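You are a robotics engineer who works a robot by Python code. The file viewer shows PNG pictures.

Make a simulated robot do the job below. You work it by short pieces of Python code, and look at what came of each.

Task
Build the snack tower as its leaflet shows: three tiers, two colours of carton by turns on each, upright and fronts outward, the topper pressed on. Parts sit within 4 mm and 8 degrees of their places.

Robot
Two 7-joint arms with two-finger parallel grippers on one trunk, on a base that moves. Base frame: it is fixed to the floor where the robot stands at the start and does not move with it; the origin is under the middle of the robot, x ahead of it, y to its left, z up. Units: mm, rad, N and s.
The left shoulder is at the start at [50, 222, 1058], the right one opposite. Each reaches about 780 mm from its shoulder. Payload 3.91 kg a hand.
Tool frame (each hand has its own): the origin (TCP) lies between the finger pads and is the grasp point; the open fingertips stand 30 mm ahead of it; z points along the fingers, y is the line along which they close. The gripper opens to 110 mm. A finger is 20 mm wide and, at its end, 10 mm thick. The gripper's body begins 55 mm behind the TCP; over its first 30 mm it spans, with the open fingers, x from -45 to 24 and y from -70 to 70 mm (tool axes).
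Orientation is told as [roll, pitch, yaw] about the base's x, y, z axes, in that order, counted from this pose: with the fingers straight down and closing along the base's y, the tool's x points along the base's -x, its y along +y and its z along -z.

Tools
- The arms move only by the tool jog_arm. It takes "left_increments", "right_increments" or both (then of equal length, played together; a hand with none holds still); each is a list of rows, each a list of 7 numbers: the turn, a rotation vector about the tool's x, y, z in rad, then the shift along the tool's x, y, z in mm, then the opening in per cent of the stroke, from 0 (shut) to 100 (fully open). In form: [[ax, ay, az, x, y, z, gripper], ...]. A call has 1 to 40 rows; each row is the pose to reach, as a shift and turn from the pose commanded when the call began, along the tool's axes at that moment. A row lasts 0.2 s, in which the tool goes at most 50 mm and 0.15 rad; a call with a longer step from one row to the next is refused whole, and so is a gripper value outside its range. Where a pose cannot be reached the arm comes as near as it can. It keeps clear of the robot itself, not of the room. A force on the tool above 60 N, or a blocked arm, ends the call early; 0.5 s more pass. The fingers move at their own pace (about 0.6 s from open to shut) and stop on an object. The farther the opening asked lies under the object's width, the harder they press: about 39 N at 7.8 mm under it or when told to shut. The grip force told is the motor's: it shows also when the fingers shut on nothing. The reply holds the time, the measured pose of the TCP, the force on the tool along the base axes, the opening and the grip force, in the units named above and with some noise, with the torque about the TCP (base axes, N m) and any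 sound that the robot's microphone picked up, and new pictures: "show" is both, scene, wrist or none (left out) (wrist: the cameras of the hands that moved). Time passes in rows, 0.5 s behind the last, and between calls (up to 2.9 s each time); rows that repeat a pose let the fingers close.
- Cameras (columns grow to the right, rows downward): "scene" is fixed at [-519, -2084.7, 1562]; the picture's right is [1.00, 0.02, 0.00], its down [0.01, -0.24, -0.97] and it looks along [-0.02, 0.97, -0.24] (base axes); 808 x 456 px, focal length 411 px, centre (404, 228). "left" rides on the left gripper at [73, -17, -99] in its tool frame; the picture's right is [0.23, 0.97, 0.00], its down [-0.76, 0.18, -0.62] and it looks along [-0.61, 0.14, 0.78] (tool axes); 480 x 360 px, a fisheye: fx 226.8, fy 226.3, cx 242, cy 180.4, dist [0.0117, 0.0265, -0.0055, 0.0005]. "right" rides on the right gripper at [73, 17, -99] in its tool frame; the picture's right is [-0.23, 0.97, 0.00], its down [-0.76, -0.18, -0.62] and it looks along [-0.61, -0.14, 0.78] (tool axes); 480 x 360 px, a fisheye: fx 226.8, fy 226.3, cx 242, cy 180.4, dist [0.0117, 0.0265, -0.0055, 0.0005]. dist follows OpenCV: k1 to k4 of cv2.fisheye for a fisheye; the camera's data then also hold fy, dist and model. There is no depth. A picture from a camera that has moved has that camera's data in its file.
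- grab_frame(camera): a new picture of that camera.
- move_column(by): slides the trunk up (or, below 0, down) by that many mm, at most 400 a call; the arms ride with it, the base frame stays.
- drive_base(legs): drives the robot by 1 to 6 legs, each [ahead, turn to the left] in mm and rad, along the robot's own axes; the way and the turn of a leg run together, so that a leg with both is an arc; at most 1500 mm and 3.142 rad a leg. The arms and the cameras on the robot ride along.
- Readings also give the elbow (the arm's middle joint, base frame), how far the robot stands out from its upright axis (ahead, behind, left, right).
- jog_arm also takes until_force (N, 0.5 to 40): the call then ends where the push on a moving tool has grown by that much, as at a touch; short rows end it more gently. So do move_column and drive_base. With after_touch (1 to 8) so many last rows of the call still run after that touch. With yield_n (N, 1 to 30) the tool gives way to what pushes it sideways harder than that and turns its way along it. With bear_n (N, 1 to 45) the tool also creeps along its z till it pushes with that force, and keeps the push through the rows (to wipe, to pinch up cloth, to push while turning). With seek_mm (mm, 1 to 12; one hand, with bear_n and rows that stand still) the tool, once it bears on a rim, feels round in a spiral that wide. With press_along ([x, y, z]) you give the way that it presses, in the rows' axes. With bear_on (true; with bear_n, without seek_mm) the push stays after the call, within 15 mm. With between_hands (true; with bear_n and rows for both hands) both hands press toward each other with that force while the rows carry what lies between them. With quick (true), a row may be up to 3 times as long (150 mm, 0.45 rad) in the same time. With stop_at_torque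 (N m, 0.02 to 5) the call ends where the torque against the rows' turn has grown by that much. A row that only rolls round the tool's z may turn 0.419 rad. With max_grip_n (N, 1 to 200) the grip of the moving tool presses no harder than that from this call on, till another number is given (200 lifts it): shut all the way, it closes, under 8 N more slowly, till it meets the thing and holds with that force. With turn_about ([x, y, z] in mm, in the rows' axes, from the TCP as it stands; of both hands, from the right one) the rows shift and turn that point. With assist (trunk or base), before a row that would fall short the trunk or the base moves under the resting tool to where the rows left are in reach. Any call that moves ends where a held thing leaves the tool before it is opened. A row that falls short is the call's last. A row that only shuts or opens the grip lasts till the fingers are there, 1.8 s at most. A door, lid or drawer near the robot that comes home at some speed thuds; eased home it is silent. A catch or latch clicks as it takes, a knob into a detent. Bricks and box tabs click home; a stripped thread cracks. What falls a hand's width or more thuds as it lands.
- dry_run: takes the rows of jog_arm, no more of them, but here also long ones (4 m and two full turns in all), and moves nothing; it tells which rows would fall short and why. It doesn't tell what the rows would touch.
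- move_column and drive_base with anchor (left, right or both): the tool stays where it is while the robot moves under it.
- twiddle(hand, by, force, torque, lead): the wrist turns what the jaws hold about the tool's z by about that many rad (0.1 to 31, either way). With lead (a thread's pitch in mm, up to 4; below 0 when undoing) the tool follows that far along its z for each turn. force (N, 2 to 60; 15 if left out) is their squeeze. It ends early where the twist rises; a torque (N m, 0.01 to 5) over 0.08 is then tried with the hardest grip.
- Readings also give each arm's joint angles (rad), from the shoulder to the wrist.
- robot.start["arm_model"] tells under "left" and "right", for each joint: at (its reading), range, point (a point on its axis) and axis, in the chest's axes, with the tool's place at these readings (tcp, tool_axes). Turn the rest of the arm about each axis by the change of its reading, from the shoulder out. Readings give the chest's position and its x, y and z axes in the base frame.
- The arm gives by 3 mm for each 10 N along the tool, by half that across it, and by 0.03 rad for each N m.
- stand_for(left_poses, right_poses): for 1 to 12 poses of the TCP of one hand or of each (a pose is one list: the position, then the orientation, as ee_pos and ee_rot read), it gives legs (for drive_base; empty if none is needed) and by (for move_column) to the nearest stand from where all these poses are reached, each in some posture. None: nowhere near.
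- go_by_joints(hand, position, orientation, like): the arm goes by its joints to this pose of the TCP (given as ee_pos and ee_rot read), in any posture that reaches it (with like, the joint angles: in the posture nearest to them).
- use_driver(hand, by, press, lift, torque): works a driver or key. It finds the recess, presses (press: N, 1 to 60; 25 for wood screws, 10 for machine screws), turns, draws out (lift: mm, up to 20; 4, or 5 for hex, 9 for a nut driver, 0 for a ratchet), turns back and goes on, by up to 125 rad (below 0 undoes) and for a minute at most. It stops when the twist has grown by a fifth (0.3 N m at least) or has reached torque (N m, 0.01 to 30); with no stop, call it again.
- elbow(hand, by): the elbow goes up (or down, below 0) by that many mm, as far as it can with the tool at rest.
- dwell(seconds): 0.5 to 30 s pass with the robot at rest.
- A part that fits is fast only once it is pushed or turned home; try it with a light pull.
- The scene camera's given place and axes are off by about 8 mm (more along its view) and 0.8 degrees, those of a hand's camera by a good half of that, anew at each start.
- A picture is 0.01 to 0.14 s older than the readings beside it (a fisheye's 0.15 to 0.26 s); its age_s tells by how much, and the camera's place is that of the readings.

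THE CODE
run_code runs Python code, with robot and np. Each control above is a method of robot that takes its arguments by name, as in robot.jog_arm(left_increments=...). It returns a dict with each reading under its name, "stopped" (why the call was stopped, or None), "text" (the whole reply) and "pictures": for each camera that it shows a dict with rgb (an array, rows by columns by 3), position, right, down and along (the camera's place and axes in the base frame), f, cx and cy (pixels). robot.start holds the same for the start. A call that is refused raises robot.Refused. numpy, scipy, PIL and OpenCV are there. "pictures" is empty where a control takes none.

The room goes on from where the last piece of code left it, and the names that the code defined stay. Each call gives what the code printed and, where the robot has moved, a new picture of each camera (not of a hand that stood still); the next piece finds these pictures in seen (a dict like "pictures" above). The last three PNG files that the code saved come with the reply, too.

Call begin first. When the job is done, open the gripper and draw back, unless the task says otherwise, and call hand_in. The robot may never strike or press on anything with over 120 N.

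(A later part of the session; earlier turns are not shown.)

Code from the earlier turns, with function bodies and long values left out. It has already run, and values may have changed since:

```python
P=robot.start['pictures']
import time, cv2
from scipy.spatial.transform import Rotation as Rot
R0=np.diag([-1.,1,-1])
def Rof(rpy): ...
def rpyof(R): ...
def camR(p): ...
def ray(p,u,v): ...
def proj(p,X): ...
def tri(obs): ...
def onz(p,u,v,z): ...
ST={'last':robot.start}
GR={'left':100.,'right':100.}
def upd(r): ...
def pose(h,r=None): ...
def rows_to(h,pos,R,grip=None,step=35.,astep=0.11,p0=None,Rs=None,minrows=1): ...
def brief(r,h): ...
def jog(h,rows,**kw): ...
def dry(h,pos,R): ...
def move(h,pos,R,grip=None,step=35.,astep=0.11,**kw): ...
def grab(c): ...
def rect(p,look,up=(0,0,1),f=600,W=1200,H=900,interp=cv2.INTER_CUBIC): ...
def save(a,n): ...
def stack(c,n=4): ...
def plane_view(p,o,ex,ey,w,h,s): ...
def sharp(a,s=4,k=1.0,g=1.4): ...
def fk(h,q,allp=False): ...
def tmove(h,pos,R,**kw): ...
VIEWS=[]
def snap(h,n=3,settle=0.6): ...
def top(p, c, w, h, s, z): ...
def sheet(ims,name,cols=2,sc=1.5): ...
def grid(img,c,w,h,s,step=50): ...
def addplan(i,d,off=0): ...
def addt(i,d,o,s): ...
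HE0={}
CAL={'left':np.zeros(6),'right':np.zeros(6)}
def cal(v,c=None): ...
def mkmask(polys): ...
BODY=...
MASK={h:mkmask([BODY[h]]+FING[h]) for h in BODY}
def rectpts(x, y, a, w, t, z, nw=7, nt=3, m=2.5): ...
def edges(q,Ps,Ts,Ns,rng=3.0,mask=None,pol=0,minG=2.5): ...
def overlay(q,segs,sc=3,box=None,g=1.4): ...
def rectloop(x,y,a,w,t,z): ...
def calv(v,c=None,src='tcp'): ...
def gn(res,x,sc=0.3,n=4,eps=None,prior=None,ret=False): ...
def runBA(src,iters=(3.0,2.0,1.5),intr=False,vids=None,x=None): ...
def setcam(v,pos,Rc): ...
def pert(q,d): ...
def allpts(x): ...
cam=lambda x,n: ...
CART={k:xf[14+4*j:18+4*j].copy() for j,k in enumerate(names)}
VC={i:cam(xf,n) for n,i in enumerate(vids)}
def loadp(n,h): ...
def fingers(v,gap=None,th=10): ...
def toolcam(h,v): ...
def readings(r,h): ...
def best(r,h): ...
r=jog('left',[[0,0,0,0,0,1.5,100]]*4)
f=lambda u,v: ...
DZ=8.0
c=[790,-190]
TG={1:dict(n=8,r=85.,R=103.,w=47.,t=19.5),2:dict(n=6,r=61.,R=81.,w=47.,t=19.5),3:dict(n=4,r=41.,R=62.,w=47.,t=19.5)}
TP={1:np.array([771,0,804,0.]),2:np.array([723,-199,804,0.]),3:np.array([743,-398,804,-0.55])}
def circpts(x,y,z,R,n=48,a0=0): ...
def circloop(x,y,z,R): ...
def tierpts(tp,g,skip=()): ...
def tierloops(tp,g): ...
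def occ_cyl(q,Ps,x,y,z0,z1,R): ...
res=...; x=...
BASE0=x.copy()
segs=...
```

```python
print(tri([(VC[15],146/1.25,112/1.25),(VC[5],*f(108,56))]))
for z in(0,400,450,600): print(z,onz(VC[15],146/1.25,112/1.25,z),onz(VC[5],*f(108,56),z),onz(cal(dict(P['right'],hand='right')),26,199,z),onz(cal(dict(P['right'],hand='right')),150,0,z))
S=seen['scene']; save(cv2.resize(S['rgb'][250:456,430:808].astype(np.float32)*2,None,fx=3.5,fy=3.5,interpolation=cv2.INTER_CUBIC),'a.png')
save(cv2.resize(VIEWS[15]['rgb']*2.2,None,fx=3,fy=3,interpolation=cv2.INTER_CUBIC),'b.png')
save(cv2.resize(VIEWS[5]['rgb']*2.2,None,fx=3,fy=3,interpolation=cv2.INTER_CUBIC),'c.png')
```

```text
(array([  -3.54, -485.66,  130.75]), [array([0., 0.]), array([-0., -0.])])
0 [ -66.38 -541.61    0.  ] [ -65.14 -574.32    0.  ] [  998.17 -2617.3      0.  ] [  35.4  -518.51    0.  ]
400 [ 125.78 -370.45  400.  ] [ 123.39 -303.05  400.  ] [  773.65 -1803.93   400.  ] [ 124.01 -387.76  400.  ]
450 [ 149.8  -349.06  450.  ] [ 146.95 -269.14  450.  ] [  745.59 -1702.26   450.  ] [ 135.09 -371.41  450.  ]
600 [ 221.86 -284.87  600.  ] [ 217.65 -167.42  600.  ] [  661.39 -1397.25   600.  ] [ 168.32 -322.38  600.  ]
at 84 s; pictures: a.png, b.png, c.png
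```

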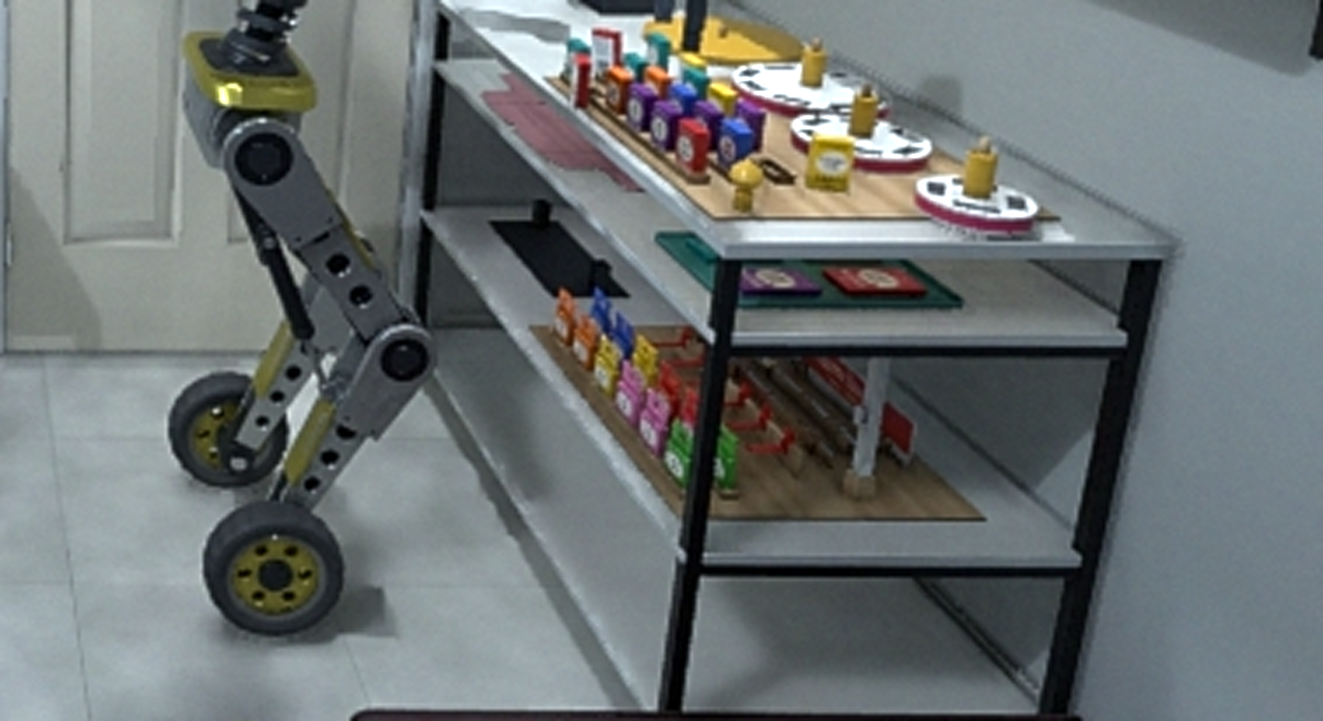

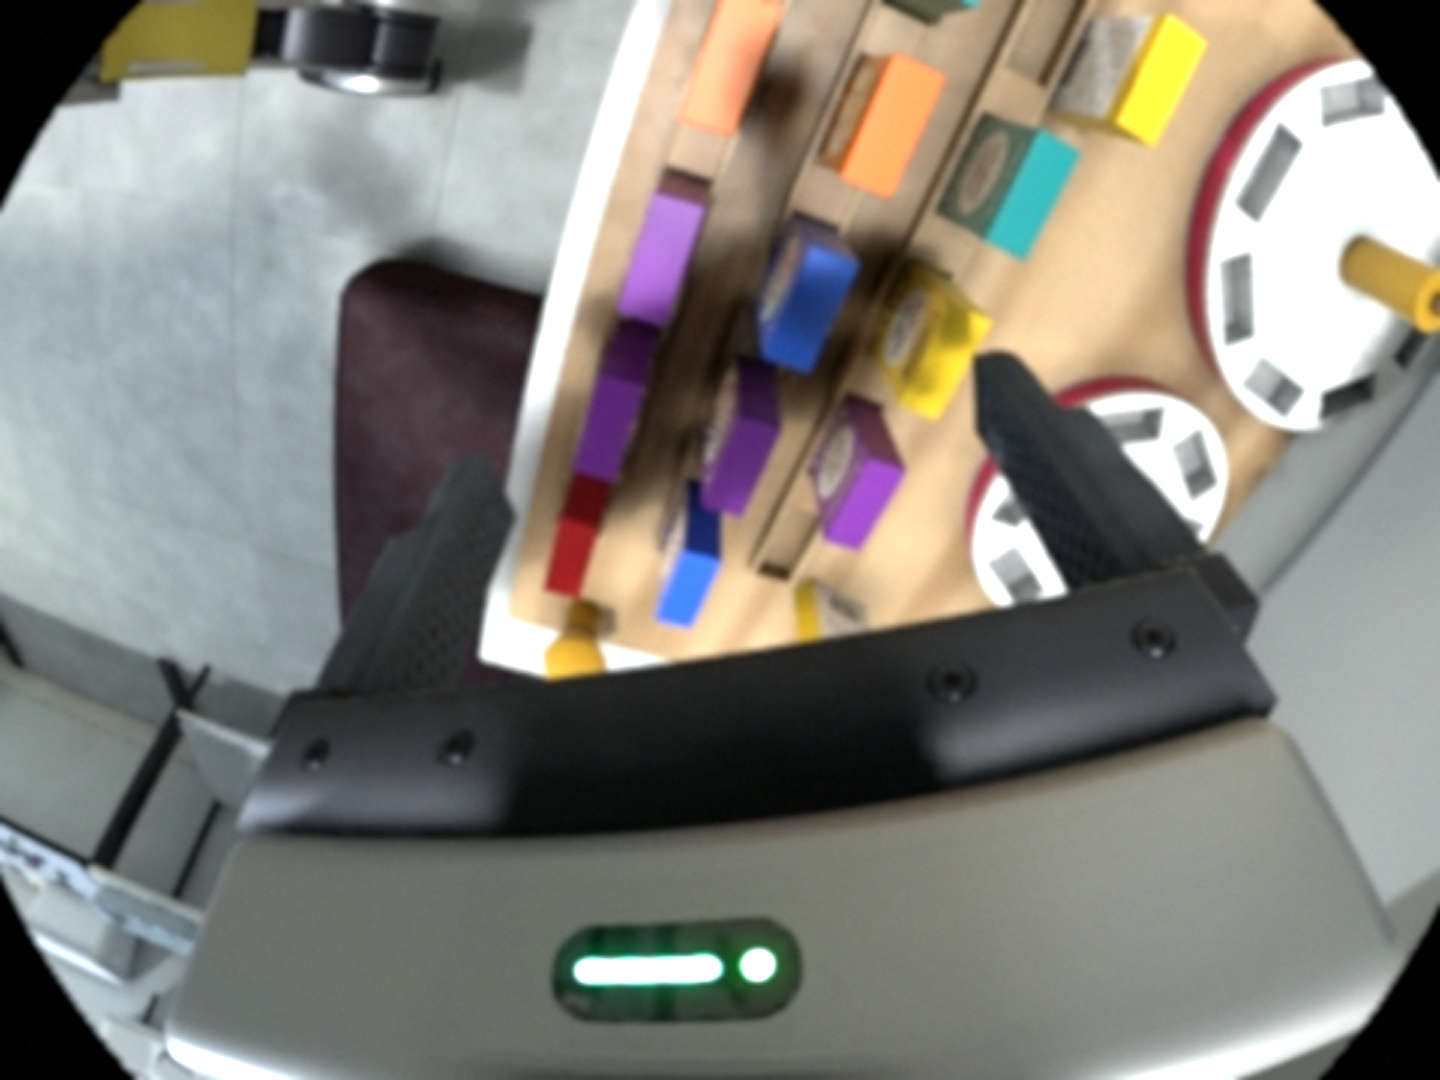

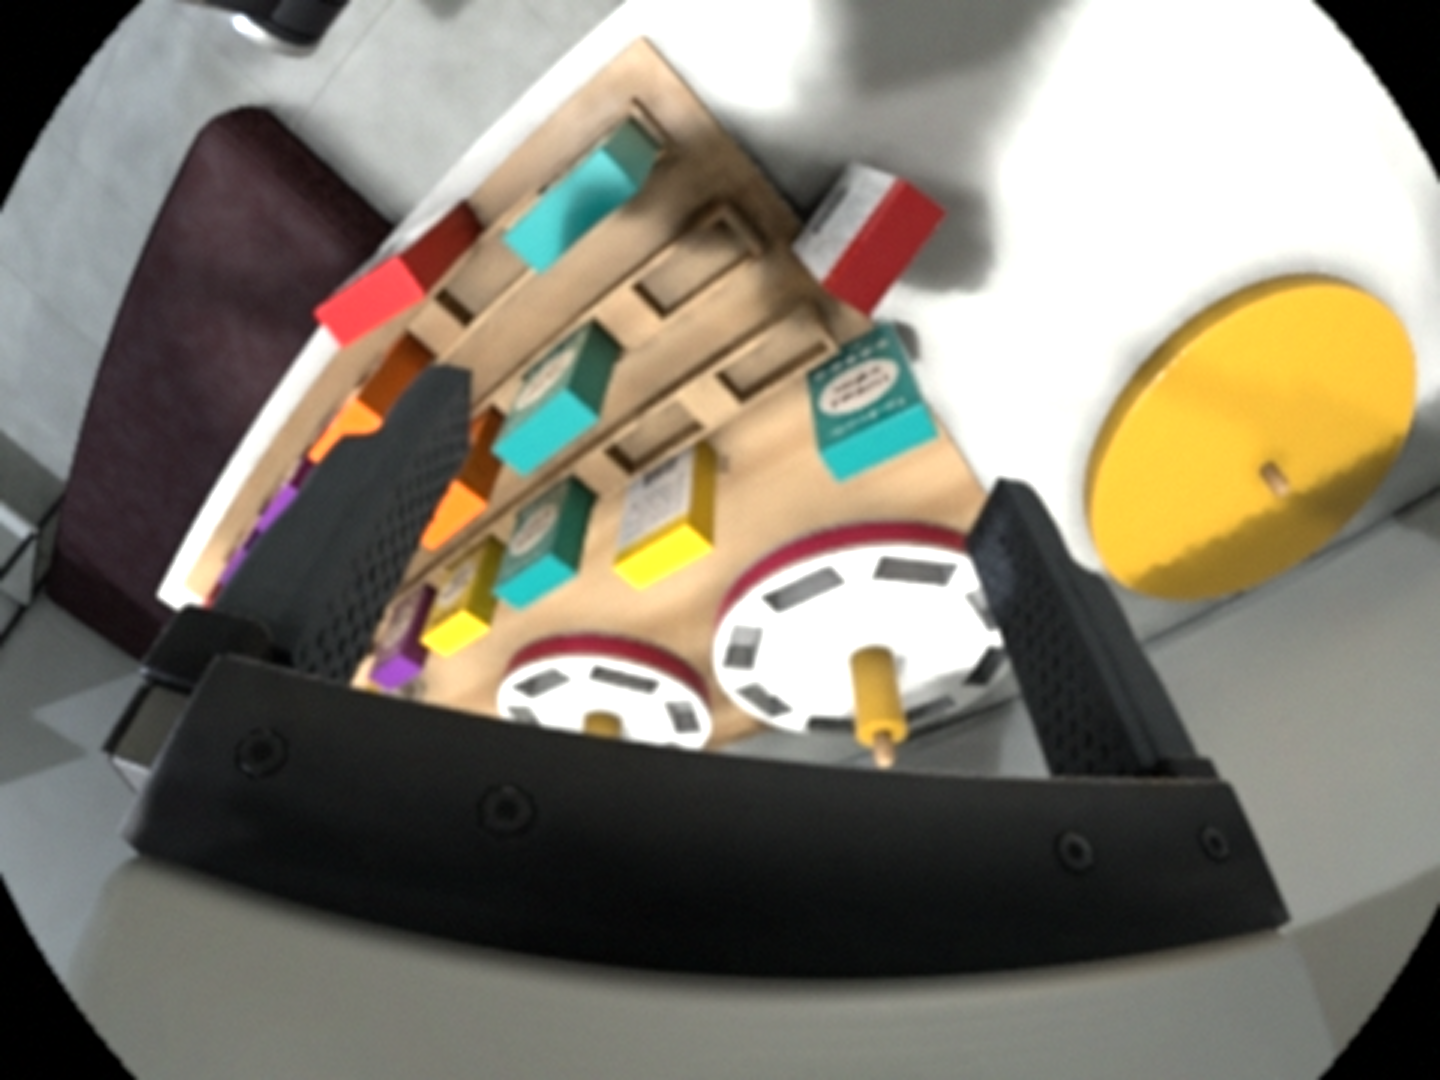

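```python
tmove('left',[500,330,1000],Rof([0,0,0]))
tmove('left',[340,280,1030],Rof([0,0,0.3]))
tmove('right',[320,-300,1040],Rof([0,0,-0.3]))
r=upd(robot.drive_base(legs=[[0,-1.2],[172,0],[0,1.2]])); print(r['text'])
```

```text
left pos [497.4, 332.5, 999.2] rot [0.002, 0.0, -0.003] F [0.5, 0.3, -0.4] gap 109.8 gf 0.2 stop None | 
left pos [342.2, 276.5, 1030.3] rot [0.003, -0.008, 0.301] F [0.7, 0.5, 0.4] gap 109.8 gf 0.0 stop None | 
right pos [322.8, -300.8, 1038.9] rot [-0.003, -0.006, -0.299] F [-0.2, 0.4, 0.4] gap 110.1 gf 0.1 stop None | 
clock: 94.8
left_ee_pos: [407.8, 116.6, 1030.8]
left_ee_rot: [-0.001, -0.001, 0.299]
left_contact_force: [-1.1, 0.4, -0.4]
left_moment: [-0.02, -0.04, 0.01]
left_finger_gap: 109.8
left_grasp_force: 0.0
left_joint angles: [2.03, 1.222, -1.714, 2.152, -1.281, 1.723, -1.895]
left_elbow: [224.5, 334.6, 1173.7]
right_ee_pos: [385.9, -458.7, 1038.8]
right_ee_rot: [-0.002, -0.001, -0.299]
right_contact_force: [0.6, 0.1, -0.2]
right_moment: [0.01, 0.01, 0.0]
right_finger_gap: 110.1
right_grasp_force: 0.0
right_joint angles: [2.183, 1.316, -1.831, 2.194, -1.255, 1.756, -1.96]
right_elbow: [194.0, -665.4, 1173.7]
trunk travel left (down, up): [-363.0, 119.0]
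robot x, y, heading: [63.7, -157.2, -0.003]
stands out: [390.0, 293.0, 559.0, 570.0]
chest position: [63.5, -159.0, 1122.0]
chest axes: [[1.0, -0.0034, 0.0], [0.0034, 1.0, -0.0003], [0.0, 0.0003, 1.0]]
at 95 s; pictures: scene, right, left
```

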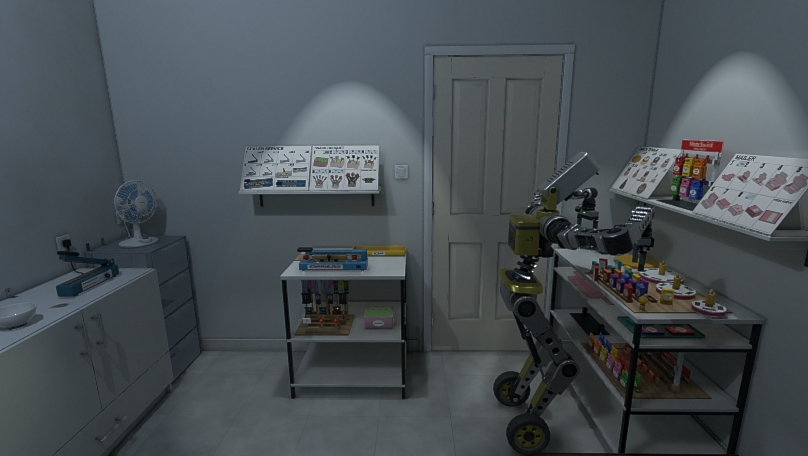

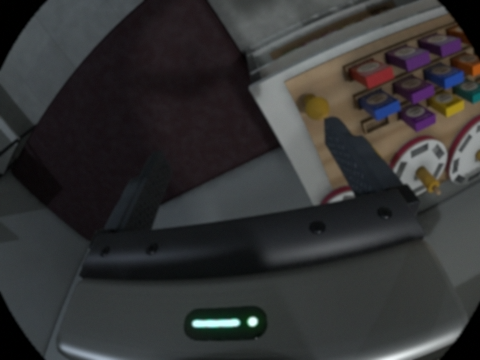

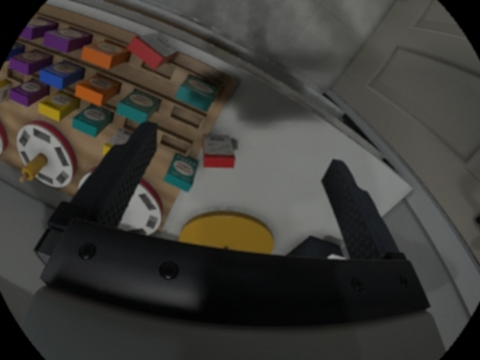

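```python
r=upd(robot.drive_base(legs=[[85,0]])); print(r['robot x, y, heading'],r['stopped'],r['text'].splitlines()[-1])
def avgR(Rs,w): return Rot.from_matrix(Rs).mean(w).as_matrix()
def snap(h,n=2,settle=0.6,keep=True):
    r=upd(robot.dwell(seconds=settle)); v=stack(h,n); v['hand']=h
    p1,R1,p2,R2=best(r,h); t0,Rh=HE0[h]; Rc=camR(v); U,_,Vt=np.linalg.svd(Rc); R3=U@Vt@Rh.T; p3=v['position']-R3@t0
    w=np.array([.25,.3,.45]); v['tcp']=w@np.array([p1,p2,p3]); v['R']=avgR([R1,R2,R3],w); v['src']=(p1,p2,p3)
    v['q']=r[h+'_joint angles']; v['gap']=r[h+'_finger_gap']; v['F']=r.get(h+'_mean force')
    q=calv(v,None,'tcp')
    if keep: SN.append(q)
    return q
SN=[]
q=snap('left'); print(q['src'])
allsegs=lambda: [rectloop(c[0],c[1],c[3],44.6,17.7,c[2]) for c in CART.values()]+sum([tierloops(TP[k],TG[k]) for k in TP],[])+[circloop(*BASE0)]
save(overlay(q,allsegs(),sc=3,box=(0,0,480,270)),'a.png')
```

```text
[111.8, -161.0, -0.004] stopped in leg 1: the robot was blocked (the scanner: something stands in the base's way); the commanded pose is now the measured one stopped in leg 1: the robot was blocked (the scanner: something stands in the base's way); the commanded pose is now the measured one
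(array([ 453.6,  117.8, 1031.9]), array([ 453.56,  116.05, 1031.18]), array([ 453.45,  116.98, 1031.73]))
at 99 s; pictures: scene, right, left, a.png
```

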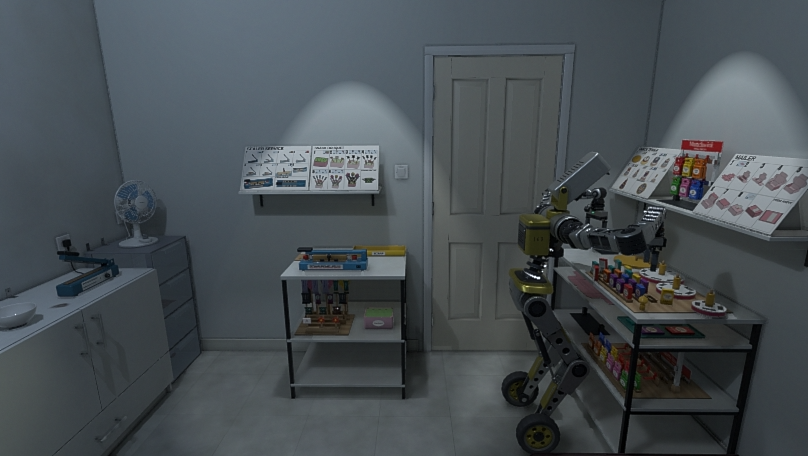

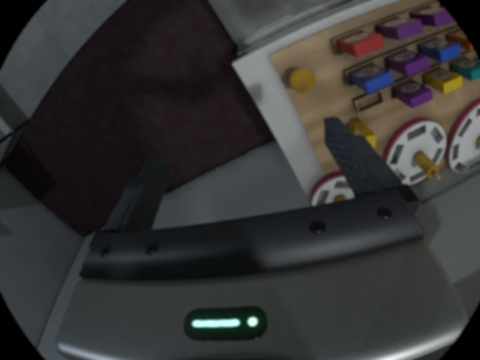

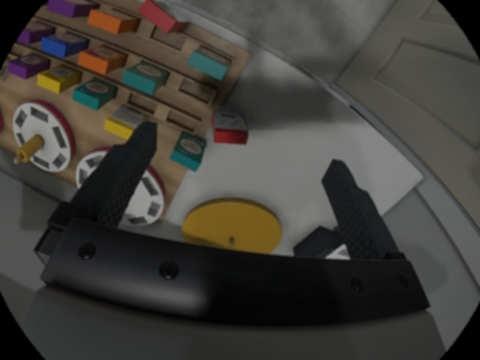

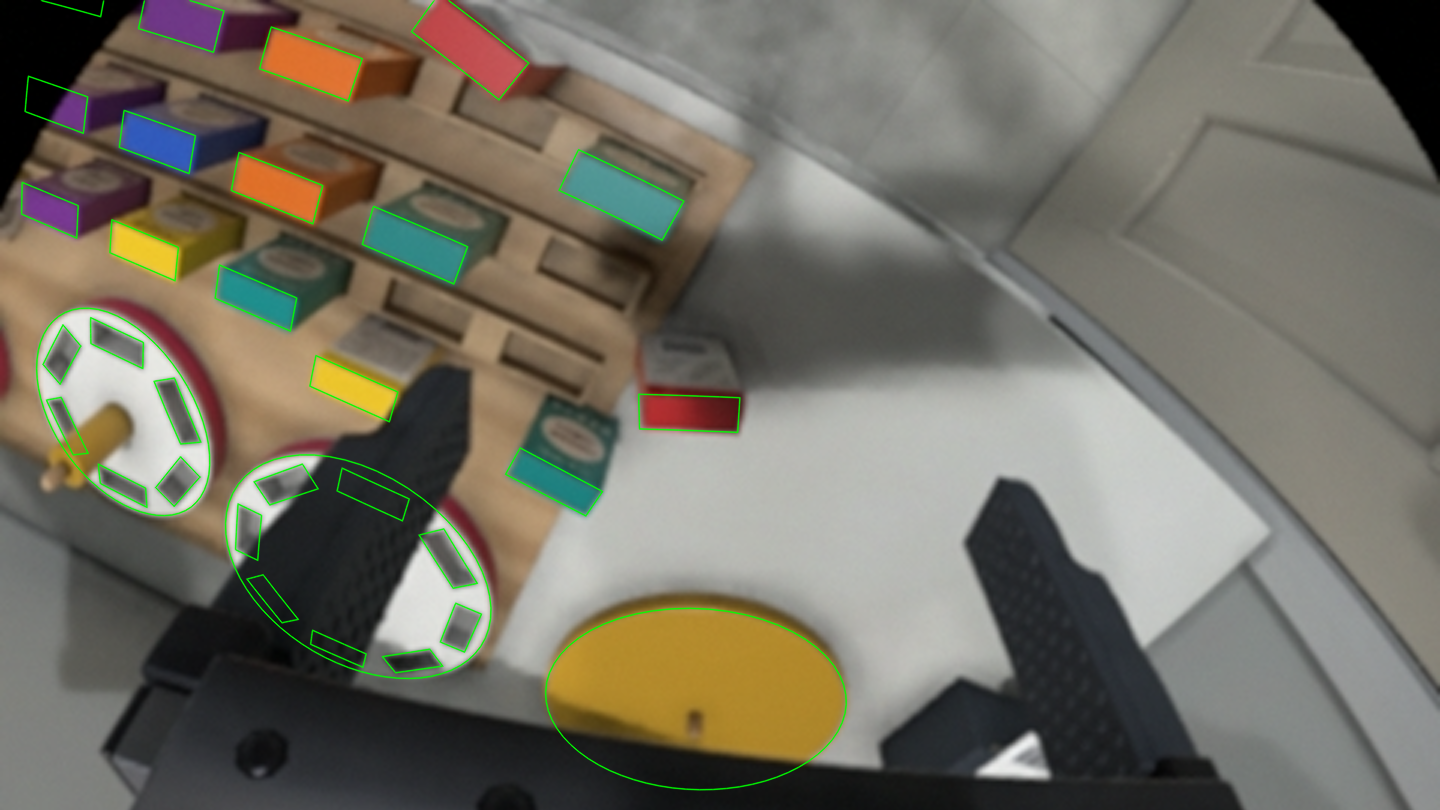

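```python
def Rz(a): return Rot.from_rotvec([0,0,a]).as_matrix()
def Ry(a): return Rot.from_rotvec([0,a,0]).as_matrix()
def tiltR(head,tilt): return Rz(head)@Ry(-tilt)@Rz(np.pi)@R0
def yawR(y): return Rz(y)@R0
tmove('right',[400,-520,1040],Rof([0,0,-0.3]))
tmove('left',[500,220,1000],yawR(1.9))
tmove('left',[560,230,980],yawR(3.4))
RB=tiltR(0.33,0.70); zb=RB[:,2]; hd=np.array([np.cos(.33),np.sin(.33),0])
pin=np.array([783.4,276.5,802.])
gB=pin+hd*6.5-30*zb
print(gB); dry('left',gB,RB)
tmove('left',gB-zb*70+[0,0,10],RB,grip=45)
q=snap('left'); print(q['q'])
save(overlay(q,allsegs()+[circloop(*BASE0[:2],BASE0[2]+16,4.5),circloop(*BASE0[:3],4.5)],sc=3,box=(0,0,480,270)),'a.png')
```

```text
right pos [400.4, -518.2, 1038.8] rot [0.0, -0.004, -0.297] F [0.1, 0.0, 1.0] gap 110.1 gf 0.0 stop None | 
left pos [500.4, 218.2, 1000.8] rot [0.002, 0.001, 1.899] F [-0.4, -0.1, -0.4] gap 109.8 gf 0.0 stop None | 
left pos [559.5, 230.8, 978.3] rot [-0.005, 0.004, -2.88] F [0.7, 0.0, -0.3] gap 109.8 gf 0.0 stop None | 
[771.27 272.34 824.95]
every row is in reach
left pos [729.6, 257.2, 888.9] rot [0.004, 0.697, -2.813] F [0.4, -0.6, 0.8] gap 49.7 gf 0.0 stop None | 
[1.618, 0.953, -1.948, 1.326, -2.07, 0.77, 1.021]
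at 109 s; pictures: scene, right, left, a.png
```

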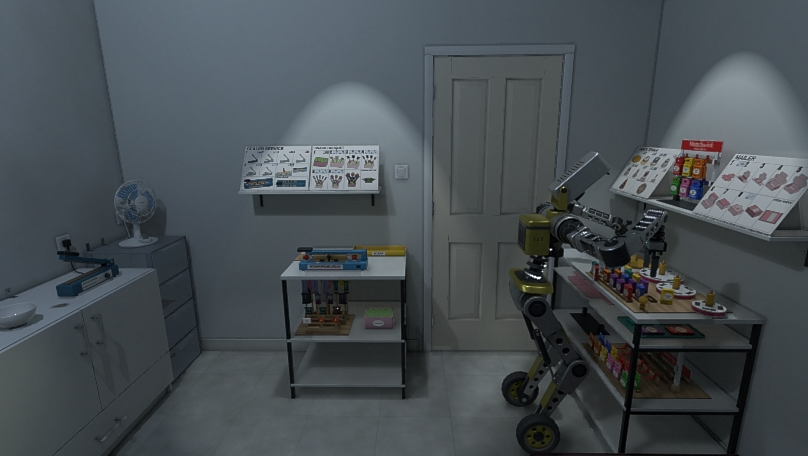

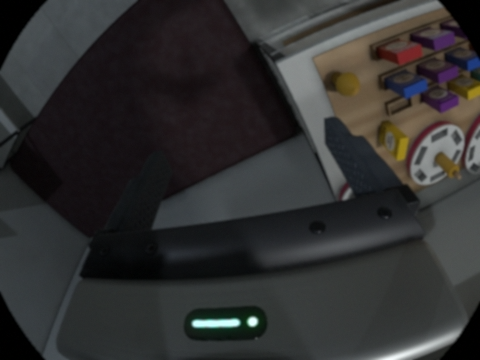

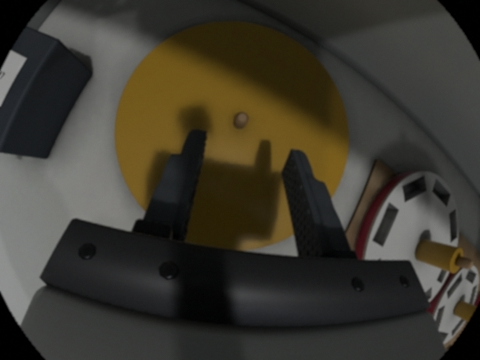

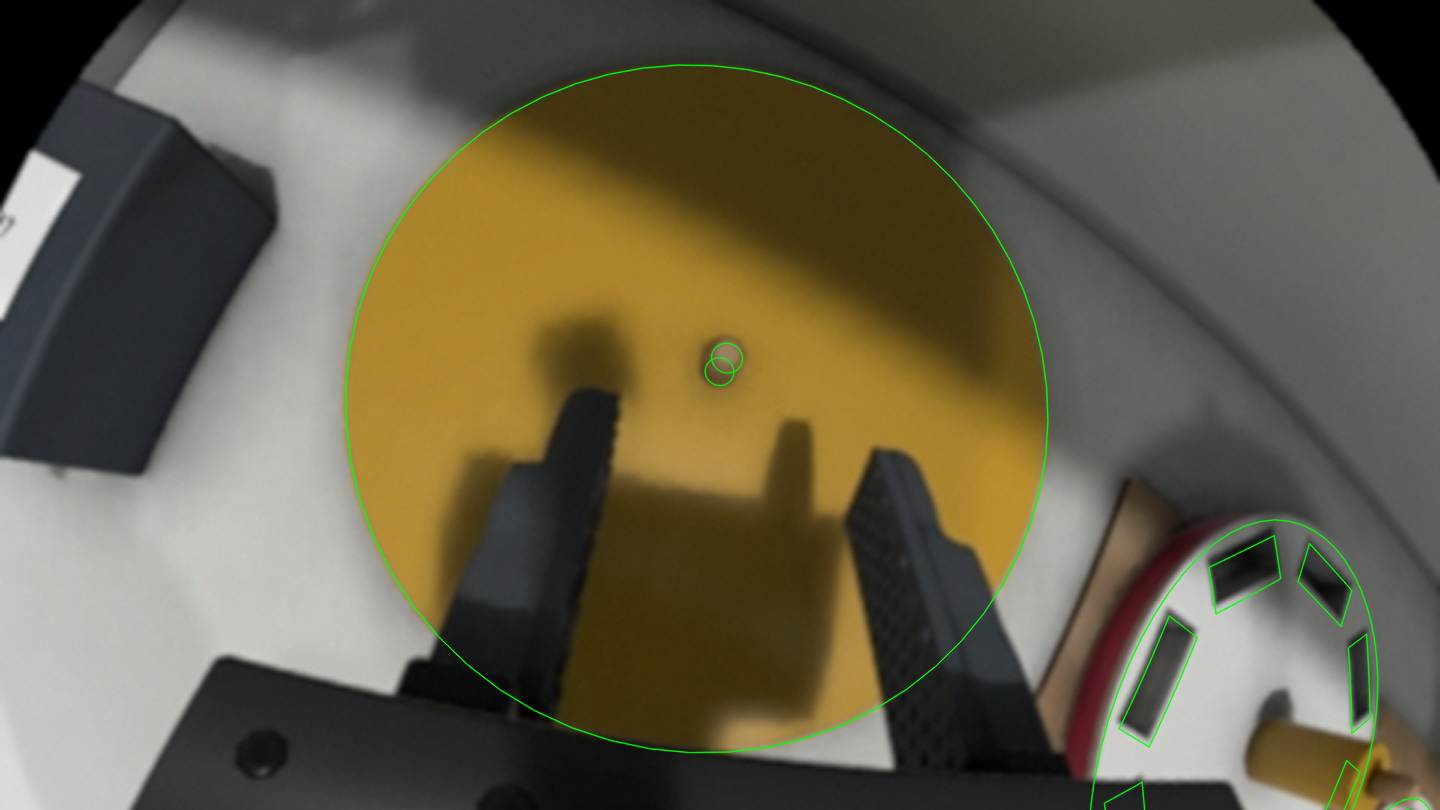

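```python
def rel(h,d,rot=(0,0,0),grip=None,step=10.,hold=0,**kw):
    # small move given in base axes, from the commanded pose
    _,R=pose(h); dt=R.T@np.asarray(d,float); at=R.T@np.asarray(rot,float)
    n=int(max(1,np.ceil(np.linalg.norm(dt)/step),np.ceil(np.linalg.norm(at)/0.1))); g=GR[h] if grip is None else grip
    rows=[list(at*(i+1)/n)+list(dt*(i+1)/n)+[g] for i in range(n)]; rows+=[rows[-1]]*hold
    return jog(h,rows,**kw)
def grip(h,g,n=1,**kw): return jog(h,[[0,0,0,0,0,0,g]]*n,**kw)
tmove('left',gB+[0,0,25],RB,grip=22)
q=snap('left'); e=gB-q['tcp']; print('err',e)
r=rel('left',[e[0],e[1],0]); r=rel('left',[0,0,e[2]],step=4,until_force=3); brief(r,'left')
q=snap('left'); print(q['tcp'],q['F'])
save(overlay(q,[circloop(*BASE0[:2],BASE0[2]+16,4.5),circloop(*BASE0[:3],4.5),circloop(*BASE0)],sc=6,box=(150,80,330,230),g=2),'a.png')
```

```text
left pos [767.8, 274.2, 849.7] rot [-0.003, 0.699, -2.809] F [-1.0, 0.1, -0.8] gap 23.9 gf 0.0 stop None | 
err [  2.25  -1.63 -24.12]
left pos [774.1, 269.3, 827.9] rot [-0.004, 0.7, -2.811] F [-1.0, -1.0, 1.8] gap 23.9 gf 0.0 stop None | 
[773.33 270.15 827.54] [-0.51, -0.88, 1.76]
at 113 s; pictures: scene, left, a.png
```

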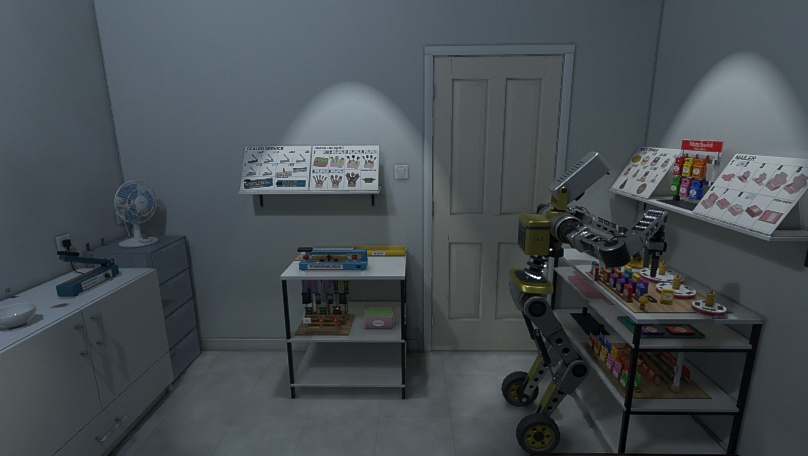

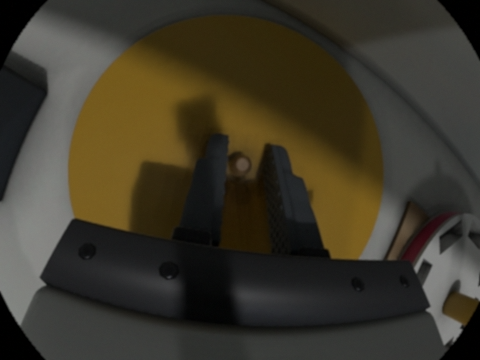

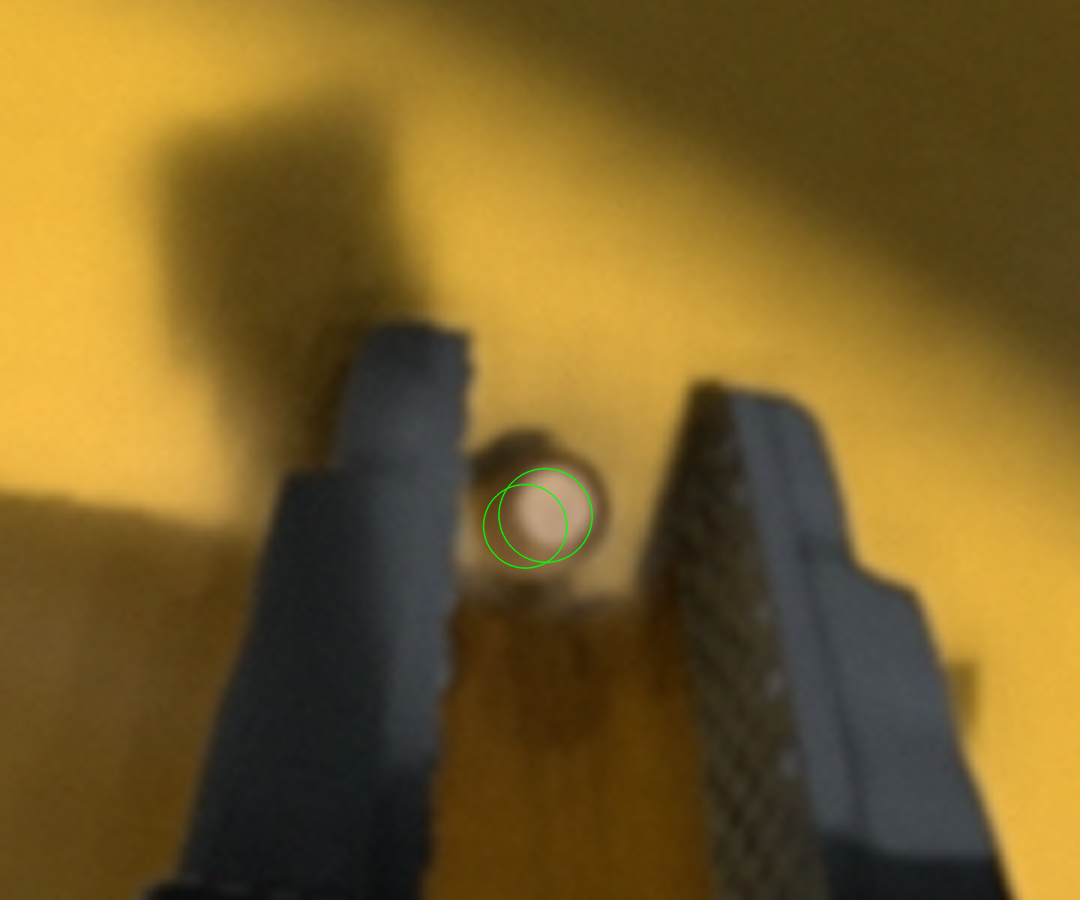

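```python
r=rel('left',[-1,1.5,2.0]); r=grip('left',0,max_grip_n=30); brief(r,'left')
r=upd(robot.dwell(seconds=0.6)); print(r['left_mean force'],r['left_finger_gap'],r['left_grasp_force'])
r=rel('left',[0,0,12],step=2,until_force=9); brief(r,'left')
q=snap('left'); print(q['tcp'],q['F'],ST['last']['left_moment'])
save(overlay(q,[circloop(*BASE0)],sc=3,box=(0,0,480,270),g=2),'a.png')
```

```text
left pos [771.4, 272.7, 828.8] rot [-0.004, 0.701, -2.807] F [0.8, 0.7, 0.0] gap 11.9 gf 24.7 stop None | 
[-0.02, -0.18, 0.19] 11.9 24.6
left pos [770.2, 272.4, 838.7] rot [-0.003, 0.698, -2.808] F [-0.7, -0.8, -7.6] gap 11.9 gf 24.8 stop None | 
[771.74 272.65 839.22] [0.38, 0.04, -8.09] [-0.06, 0.08, -0.02]
at 118 s; pictures: scene, left, a.png
```

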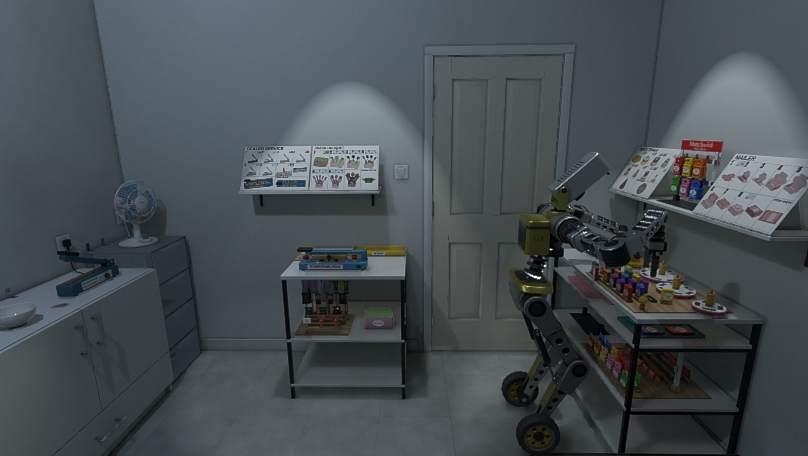

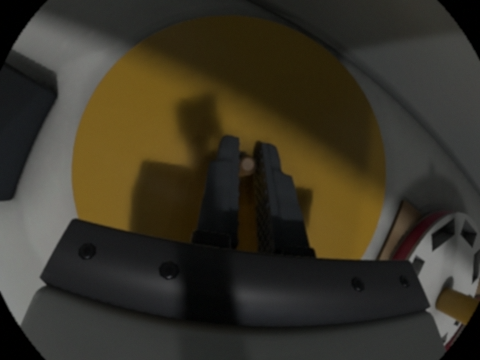

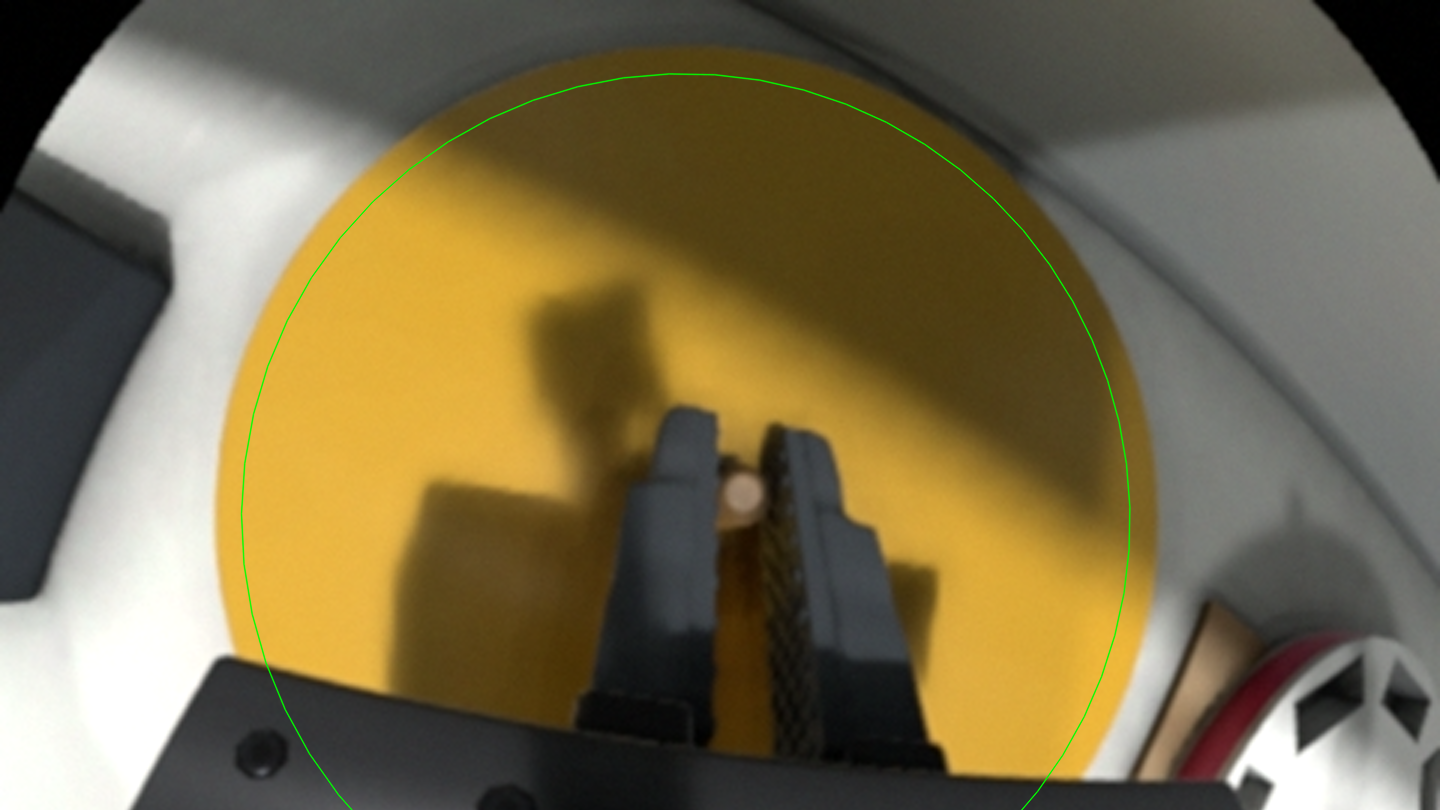

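```python
r=grip('left',0,max_grip_n=45); brief(r,'left')
d=np.array([552-783.4,297-276.5,0])
r=rel('left',d/2,step=9); brief(r,'left')
assert r['stopped'] is None and r['left_finger_gap']>10
r=rel('left',d/2,step=9); brief(r,'left')
assert r['stopped'] is None and r['left_finger_gap']>10
r=rel('left',[0,0,-16],step=1.5,until_force=7.5); brief(r,'left')
q=snap('left'); print(q['tcp'],q['F'])
```

```text
left pos [771.9, 273.3, 839.5] rot [-0.003, 0.697, -2.81] F [0.1, -0.3, -9.1] gap 11.9 gf 24.6 stop None | 
left pos [656.1, 282.1, 840.2] rot [-0.003, 0.697, -2.808] F [-0.3, 0.2, -7.9] gap 11.9 gf 24.6 stop None | 
left pos [541.1, 291.4, 839.2] rot [-0.001, 0.697, -2.808] F [0.0, -0.6, -8.5] gap 11.9 gf 24.6 stop None | 
left pos [541.5, 293.4, 827.3] rot [-0.002, 0.701, -2.803] F [-1.4, 0.4, -7.1] gap 11.9 gf 25.0 stop stopped in row 11 (left hand): the force on the tool changed by as much as was asked; the commanded pose now lies on the row's line, as far along as the tool got | 
[542.07 293.55 827.84] [-0.04, 1.11, -6.36]
at 128 s; pictures: scene, left
```

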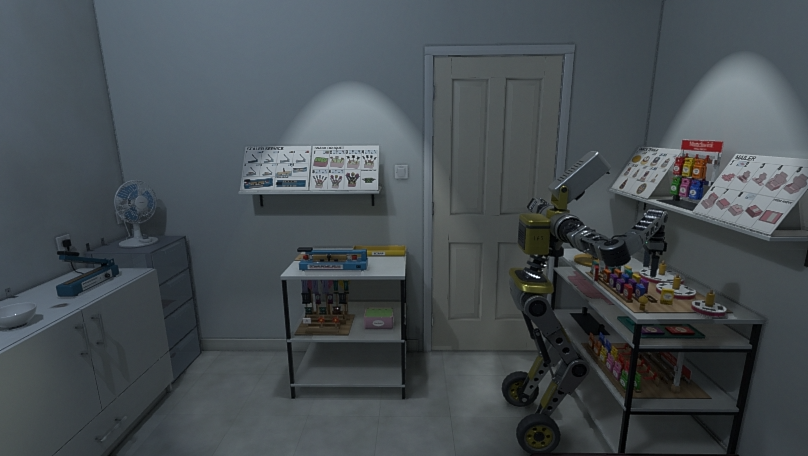

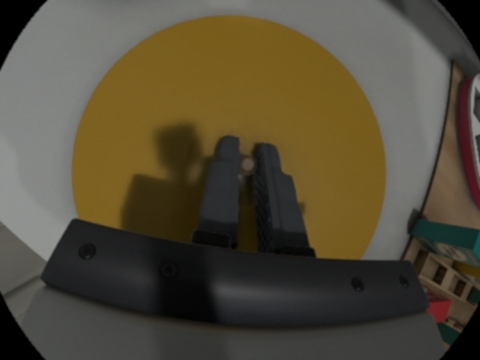

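```python
r=rel('left',[0,0,-1.8],hold=3); print(r['left_mean force'])
r=grip('left',25); brief(r,'left')
r=rel('left',[0,0,50],step=12); brief(r,'left')
def fingermask(h,gap):
    q=toolcam(h,VIEWS[2] if h=='left' else VIEWS[17]); polys=[BODY[h]]; g=gap/2
    for s_ in(1,-1):
        for (z0,z1,th) in((8,31,11),(-60,10,20)):
            pts=np.array([[x,s_*y,z] for x in(-11,11) for y in(g-.5,g+th) for z in np.linspace(z0,z1,5)])
            polys.append(cv2.convexHull(proj(q,pts).astype(np.float32)).reshape(-1,2))
    m=mkmask(polys); return m
def vmask(q): return fingermask(q['hand'],q['gap'])
def fit_circle(qs,x0,free=(0,1,2,3),rngs=(6,4,2,1.5),far=True,extra=None,pol=0):
    x=np.array(x0,float); free=list(free)
    for rng in rngs:
        Ps,Ts,Ns=circpts(*x,n=120); M=[]
        for q in qs:
            m=edges(q,Ps,Ts,Ns,rng,vmask(q),minG=4,pol=pol)
            if far: m[0][:]&=np.sum((q['position']-Ps)*Ns,1)<0
            if extra: m[0][:]&=extra(q,Ps)
            M.append(m)
        def res(y):
            xx=x.copy(); xx[free]=y; Ps=circpts(*xx,n=120)[0]
            return np.concatenate([np.sum((proj(q,Ps[m[0]])-m[1][m[0]])*m[2][m[0]],1) for q,m in zip(qs,M)])
        x[free]=gn(res,x[free],n=2)
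    return x,len(res(x[free])),np.median(np.abs(res(x[free])))
qs=[snap('left')]
tmove('left',[530,290,900],tiltR(0.1,0.35)); qs.append(snap('left'))
tmove('left',[540,300,890],yawR(2.3)); qs.append(snap('left'))
for q in qs: print(fit_circle([q],[553,297,794,119.4],free=(0,1,2)))
B=fit_circle(qs,[553,297,794,119.4]); print(B); BASE=B[0]
sheet([overlay(q,[circloop(*BASE),circloop(*BASE[:3],6),circloop(*BASE[:2],BASE[2]+16,4)],sc=3,box=(60,0,420,260)) for q in qs],'a.png',sc=1)
```

```text
[0.58, -0.37, -3.73]
left pos [541.1, 293.5, 827.1] rot [-0.002, 0.699, -2.807] F [-0.3, 0.3, 1.8] gap 27.8 gf 0.0 stop None | 
left pos [540.3, 292.1, 874.4] rot [-0.002, 0.7, -2.805] F [-0.1, -0.1, -0.4] gap 27.8 gf 0.2 stop None | 
left pos [528.5, 290.4, 903.0] rot [0.001, 0.353, -3.046] F [-0.3, -0.4, -0.8] gap 27.8 gf 0.1 stop None | 
left pos [541.7, 300.1, 887.9] rot [0.003, -0.007, 2.302] F [-0.3, -0.3, -0.1] gap 27.8 gf 0.0 stop None | 
(array([552.43, 297.01, 793.8 , 119.4 ]), 78, np.float64(0.039964112803323744))
(array([551.9 , 296.36, 794.11, 119.4 ]), 85, np.float64(0.05835373711021006))
(array([550.16, 296.44, 793.11, 119.4 ]), 68, np.float64(0.05928532650427076))
(array([551.93, 296.55, 795.36, 118.73]), 214, np.float64(0.15484769829285158))
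at 138 s; pictures: scene, left
```

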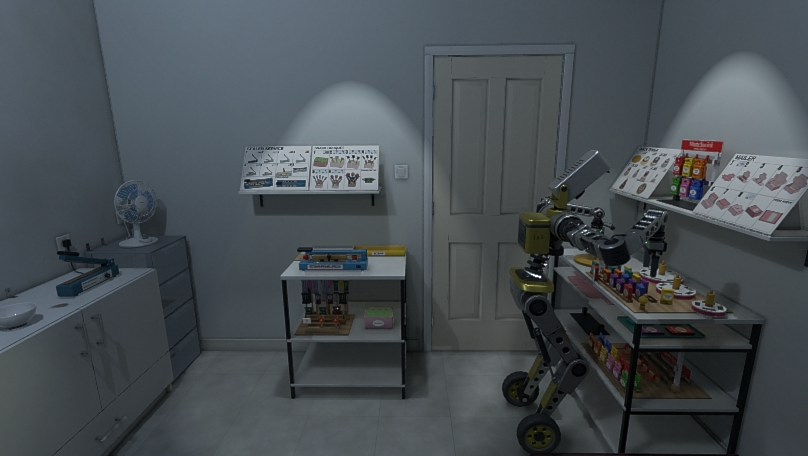

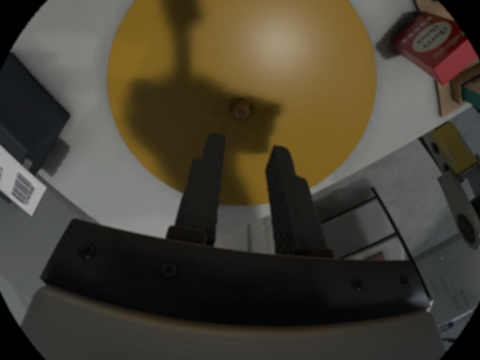

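```python
BASE=np.array([551.7,296.6,794.0,119.4])
sheet([overlay(q,[circloop(*BASE),circloop(*BASE[:3],6),circloop(*BASE[:2],BASE[2]+16,4)],sc=7,box=(200,70,280,160),g=2) for q in qs],'b.png',cols=3,sc=1)
def tier_fit(qs,k,x0=None,skip=(),occ=None,tilt=False,rngs=(3,2,1.3),rim=True):
    g=TG[k]; x=np.r_[TP[k] if x0 is None else x0[:4],0,0]; free=[0,1,2,3]+([4,5] if tilt else [])
    def pts(x):
        tp=[0,0,0,x[3]]; a=tierpts(tp,g,skip) if len(skip)<g['n'] else [np.zeros((0,3))]*3; b=circpts(0,0,0,g['R'],n=48); Rt=Rot.from_rotvec([x[4],x[5],0]).as_matrix()
        Ps,Ts,Ns=[np.vstack([u,v])@Rt.T for u,v in zip(a,b)]; return Ps+x[:3],Ts,Ns
    for rng in rngs:
        Ps,Ts,Ns=pts(x); M=[]
        for q in qs:
            mk=vmask(q)
            m2=edges(q,Ps[-48:],Ts[-48:],Ns[-48:],rng,mk,pol=-1,minG=5)
            if not rim: m2[0][:]=False
            if len(Ps)>48:
                m1=edges(q,Ps[:-48],Ts[:-48],Ns[:-48],rng,mk,pol=1,minG=4); m=[np.concatenate([u,v]) for u,v in zip(m1,m2)]
            else: m=list(m2)
            m[0]&=~occ_cyl(q,Ps,x[0],x[1],x[2],x[2]+76,16.5)
            if occ: m[0]&=~occ(q,Ps)
            M.append(m)
        def res(y):
            xx=x.copy(); xx[free]=y; Ps=pts(xx)[0]
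            return np.concatenate([np.sum((proj(q,Ps[m[0]])-m[1][m[0]])*m[2][m[0]],1) for q,m in zip(qs,M)])
        x[free],sd=gn(res,x[free],n=2,sc=0.2,ret=True)
    return x,len(res(x[free])),round(float(np.median(np.abs(res(x[free])))),2),sd
RT=tiltR(0.05,0.45); zt=RT[:,2]
tmove('left',[580,180,960],tiltR(0.05,0.2))
g1=np.r_[TP[1][:2],849.]; dry('left',g1,RT)
tmove('left',g1-zt*55+[0,0,30],RT,grip=50)
q=snap('left'); ft=tier_fit([q],1); print(ft); print(tier_fit([q],1,tilt=True))
save(overlay(q,tierloops(ft[0],TG[1])+[circloop(*ft[0][:2],ft[0][2]+56,13.5)],sc=3,box=(0,0,480,270),g=1.6),'a.png')
```

```text
left pos [579.5, 179.1, 960.3] rot [0.005, 0.203, -3.089] F [0.1, -0.3, -0.1] gap 27.8 gf 0.1 stop None | 
every row is in reach
left pos [742.9, -1.6, 927.9] rot [-0.007, 0.445, -3.097] F [0.2, 0.0, -0.5] gap 54.7 gf 0.0 stop None | 
(array([769.95,  -0.72, 807.26,  -0.01,   0.  ,   0.  ]), 157, 0.33, array([0.08, 0.08, 0.19, 0.  ]))
(array([769.9 ,  -0.75, 807.37,  -0.01,   0.01,  -0.  ]), 157, 0.27, array([0.12, 0.12, 0.18, 0.  , 0.  , 0.  ]))
at 143 s; pictures: scene, left, b.png, a.png
```

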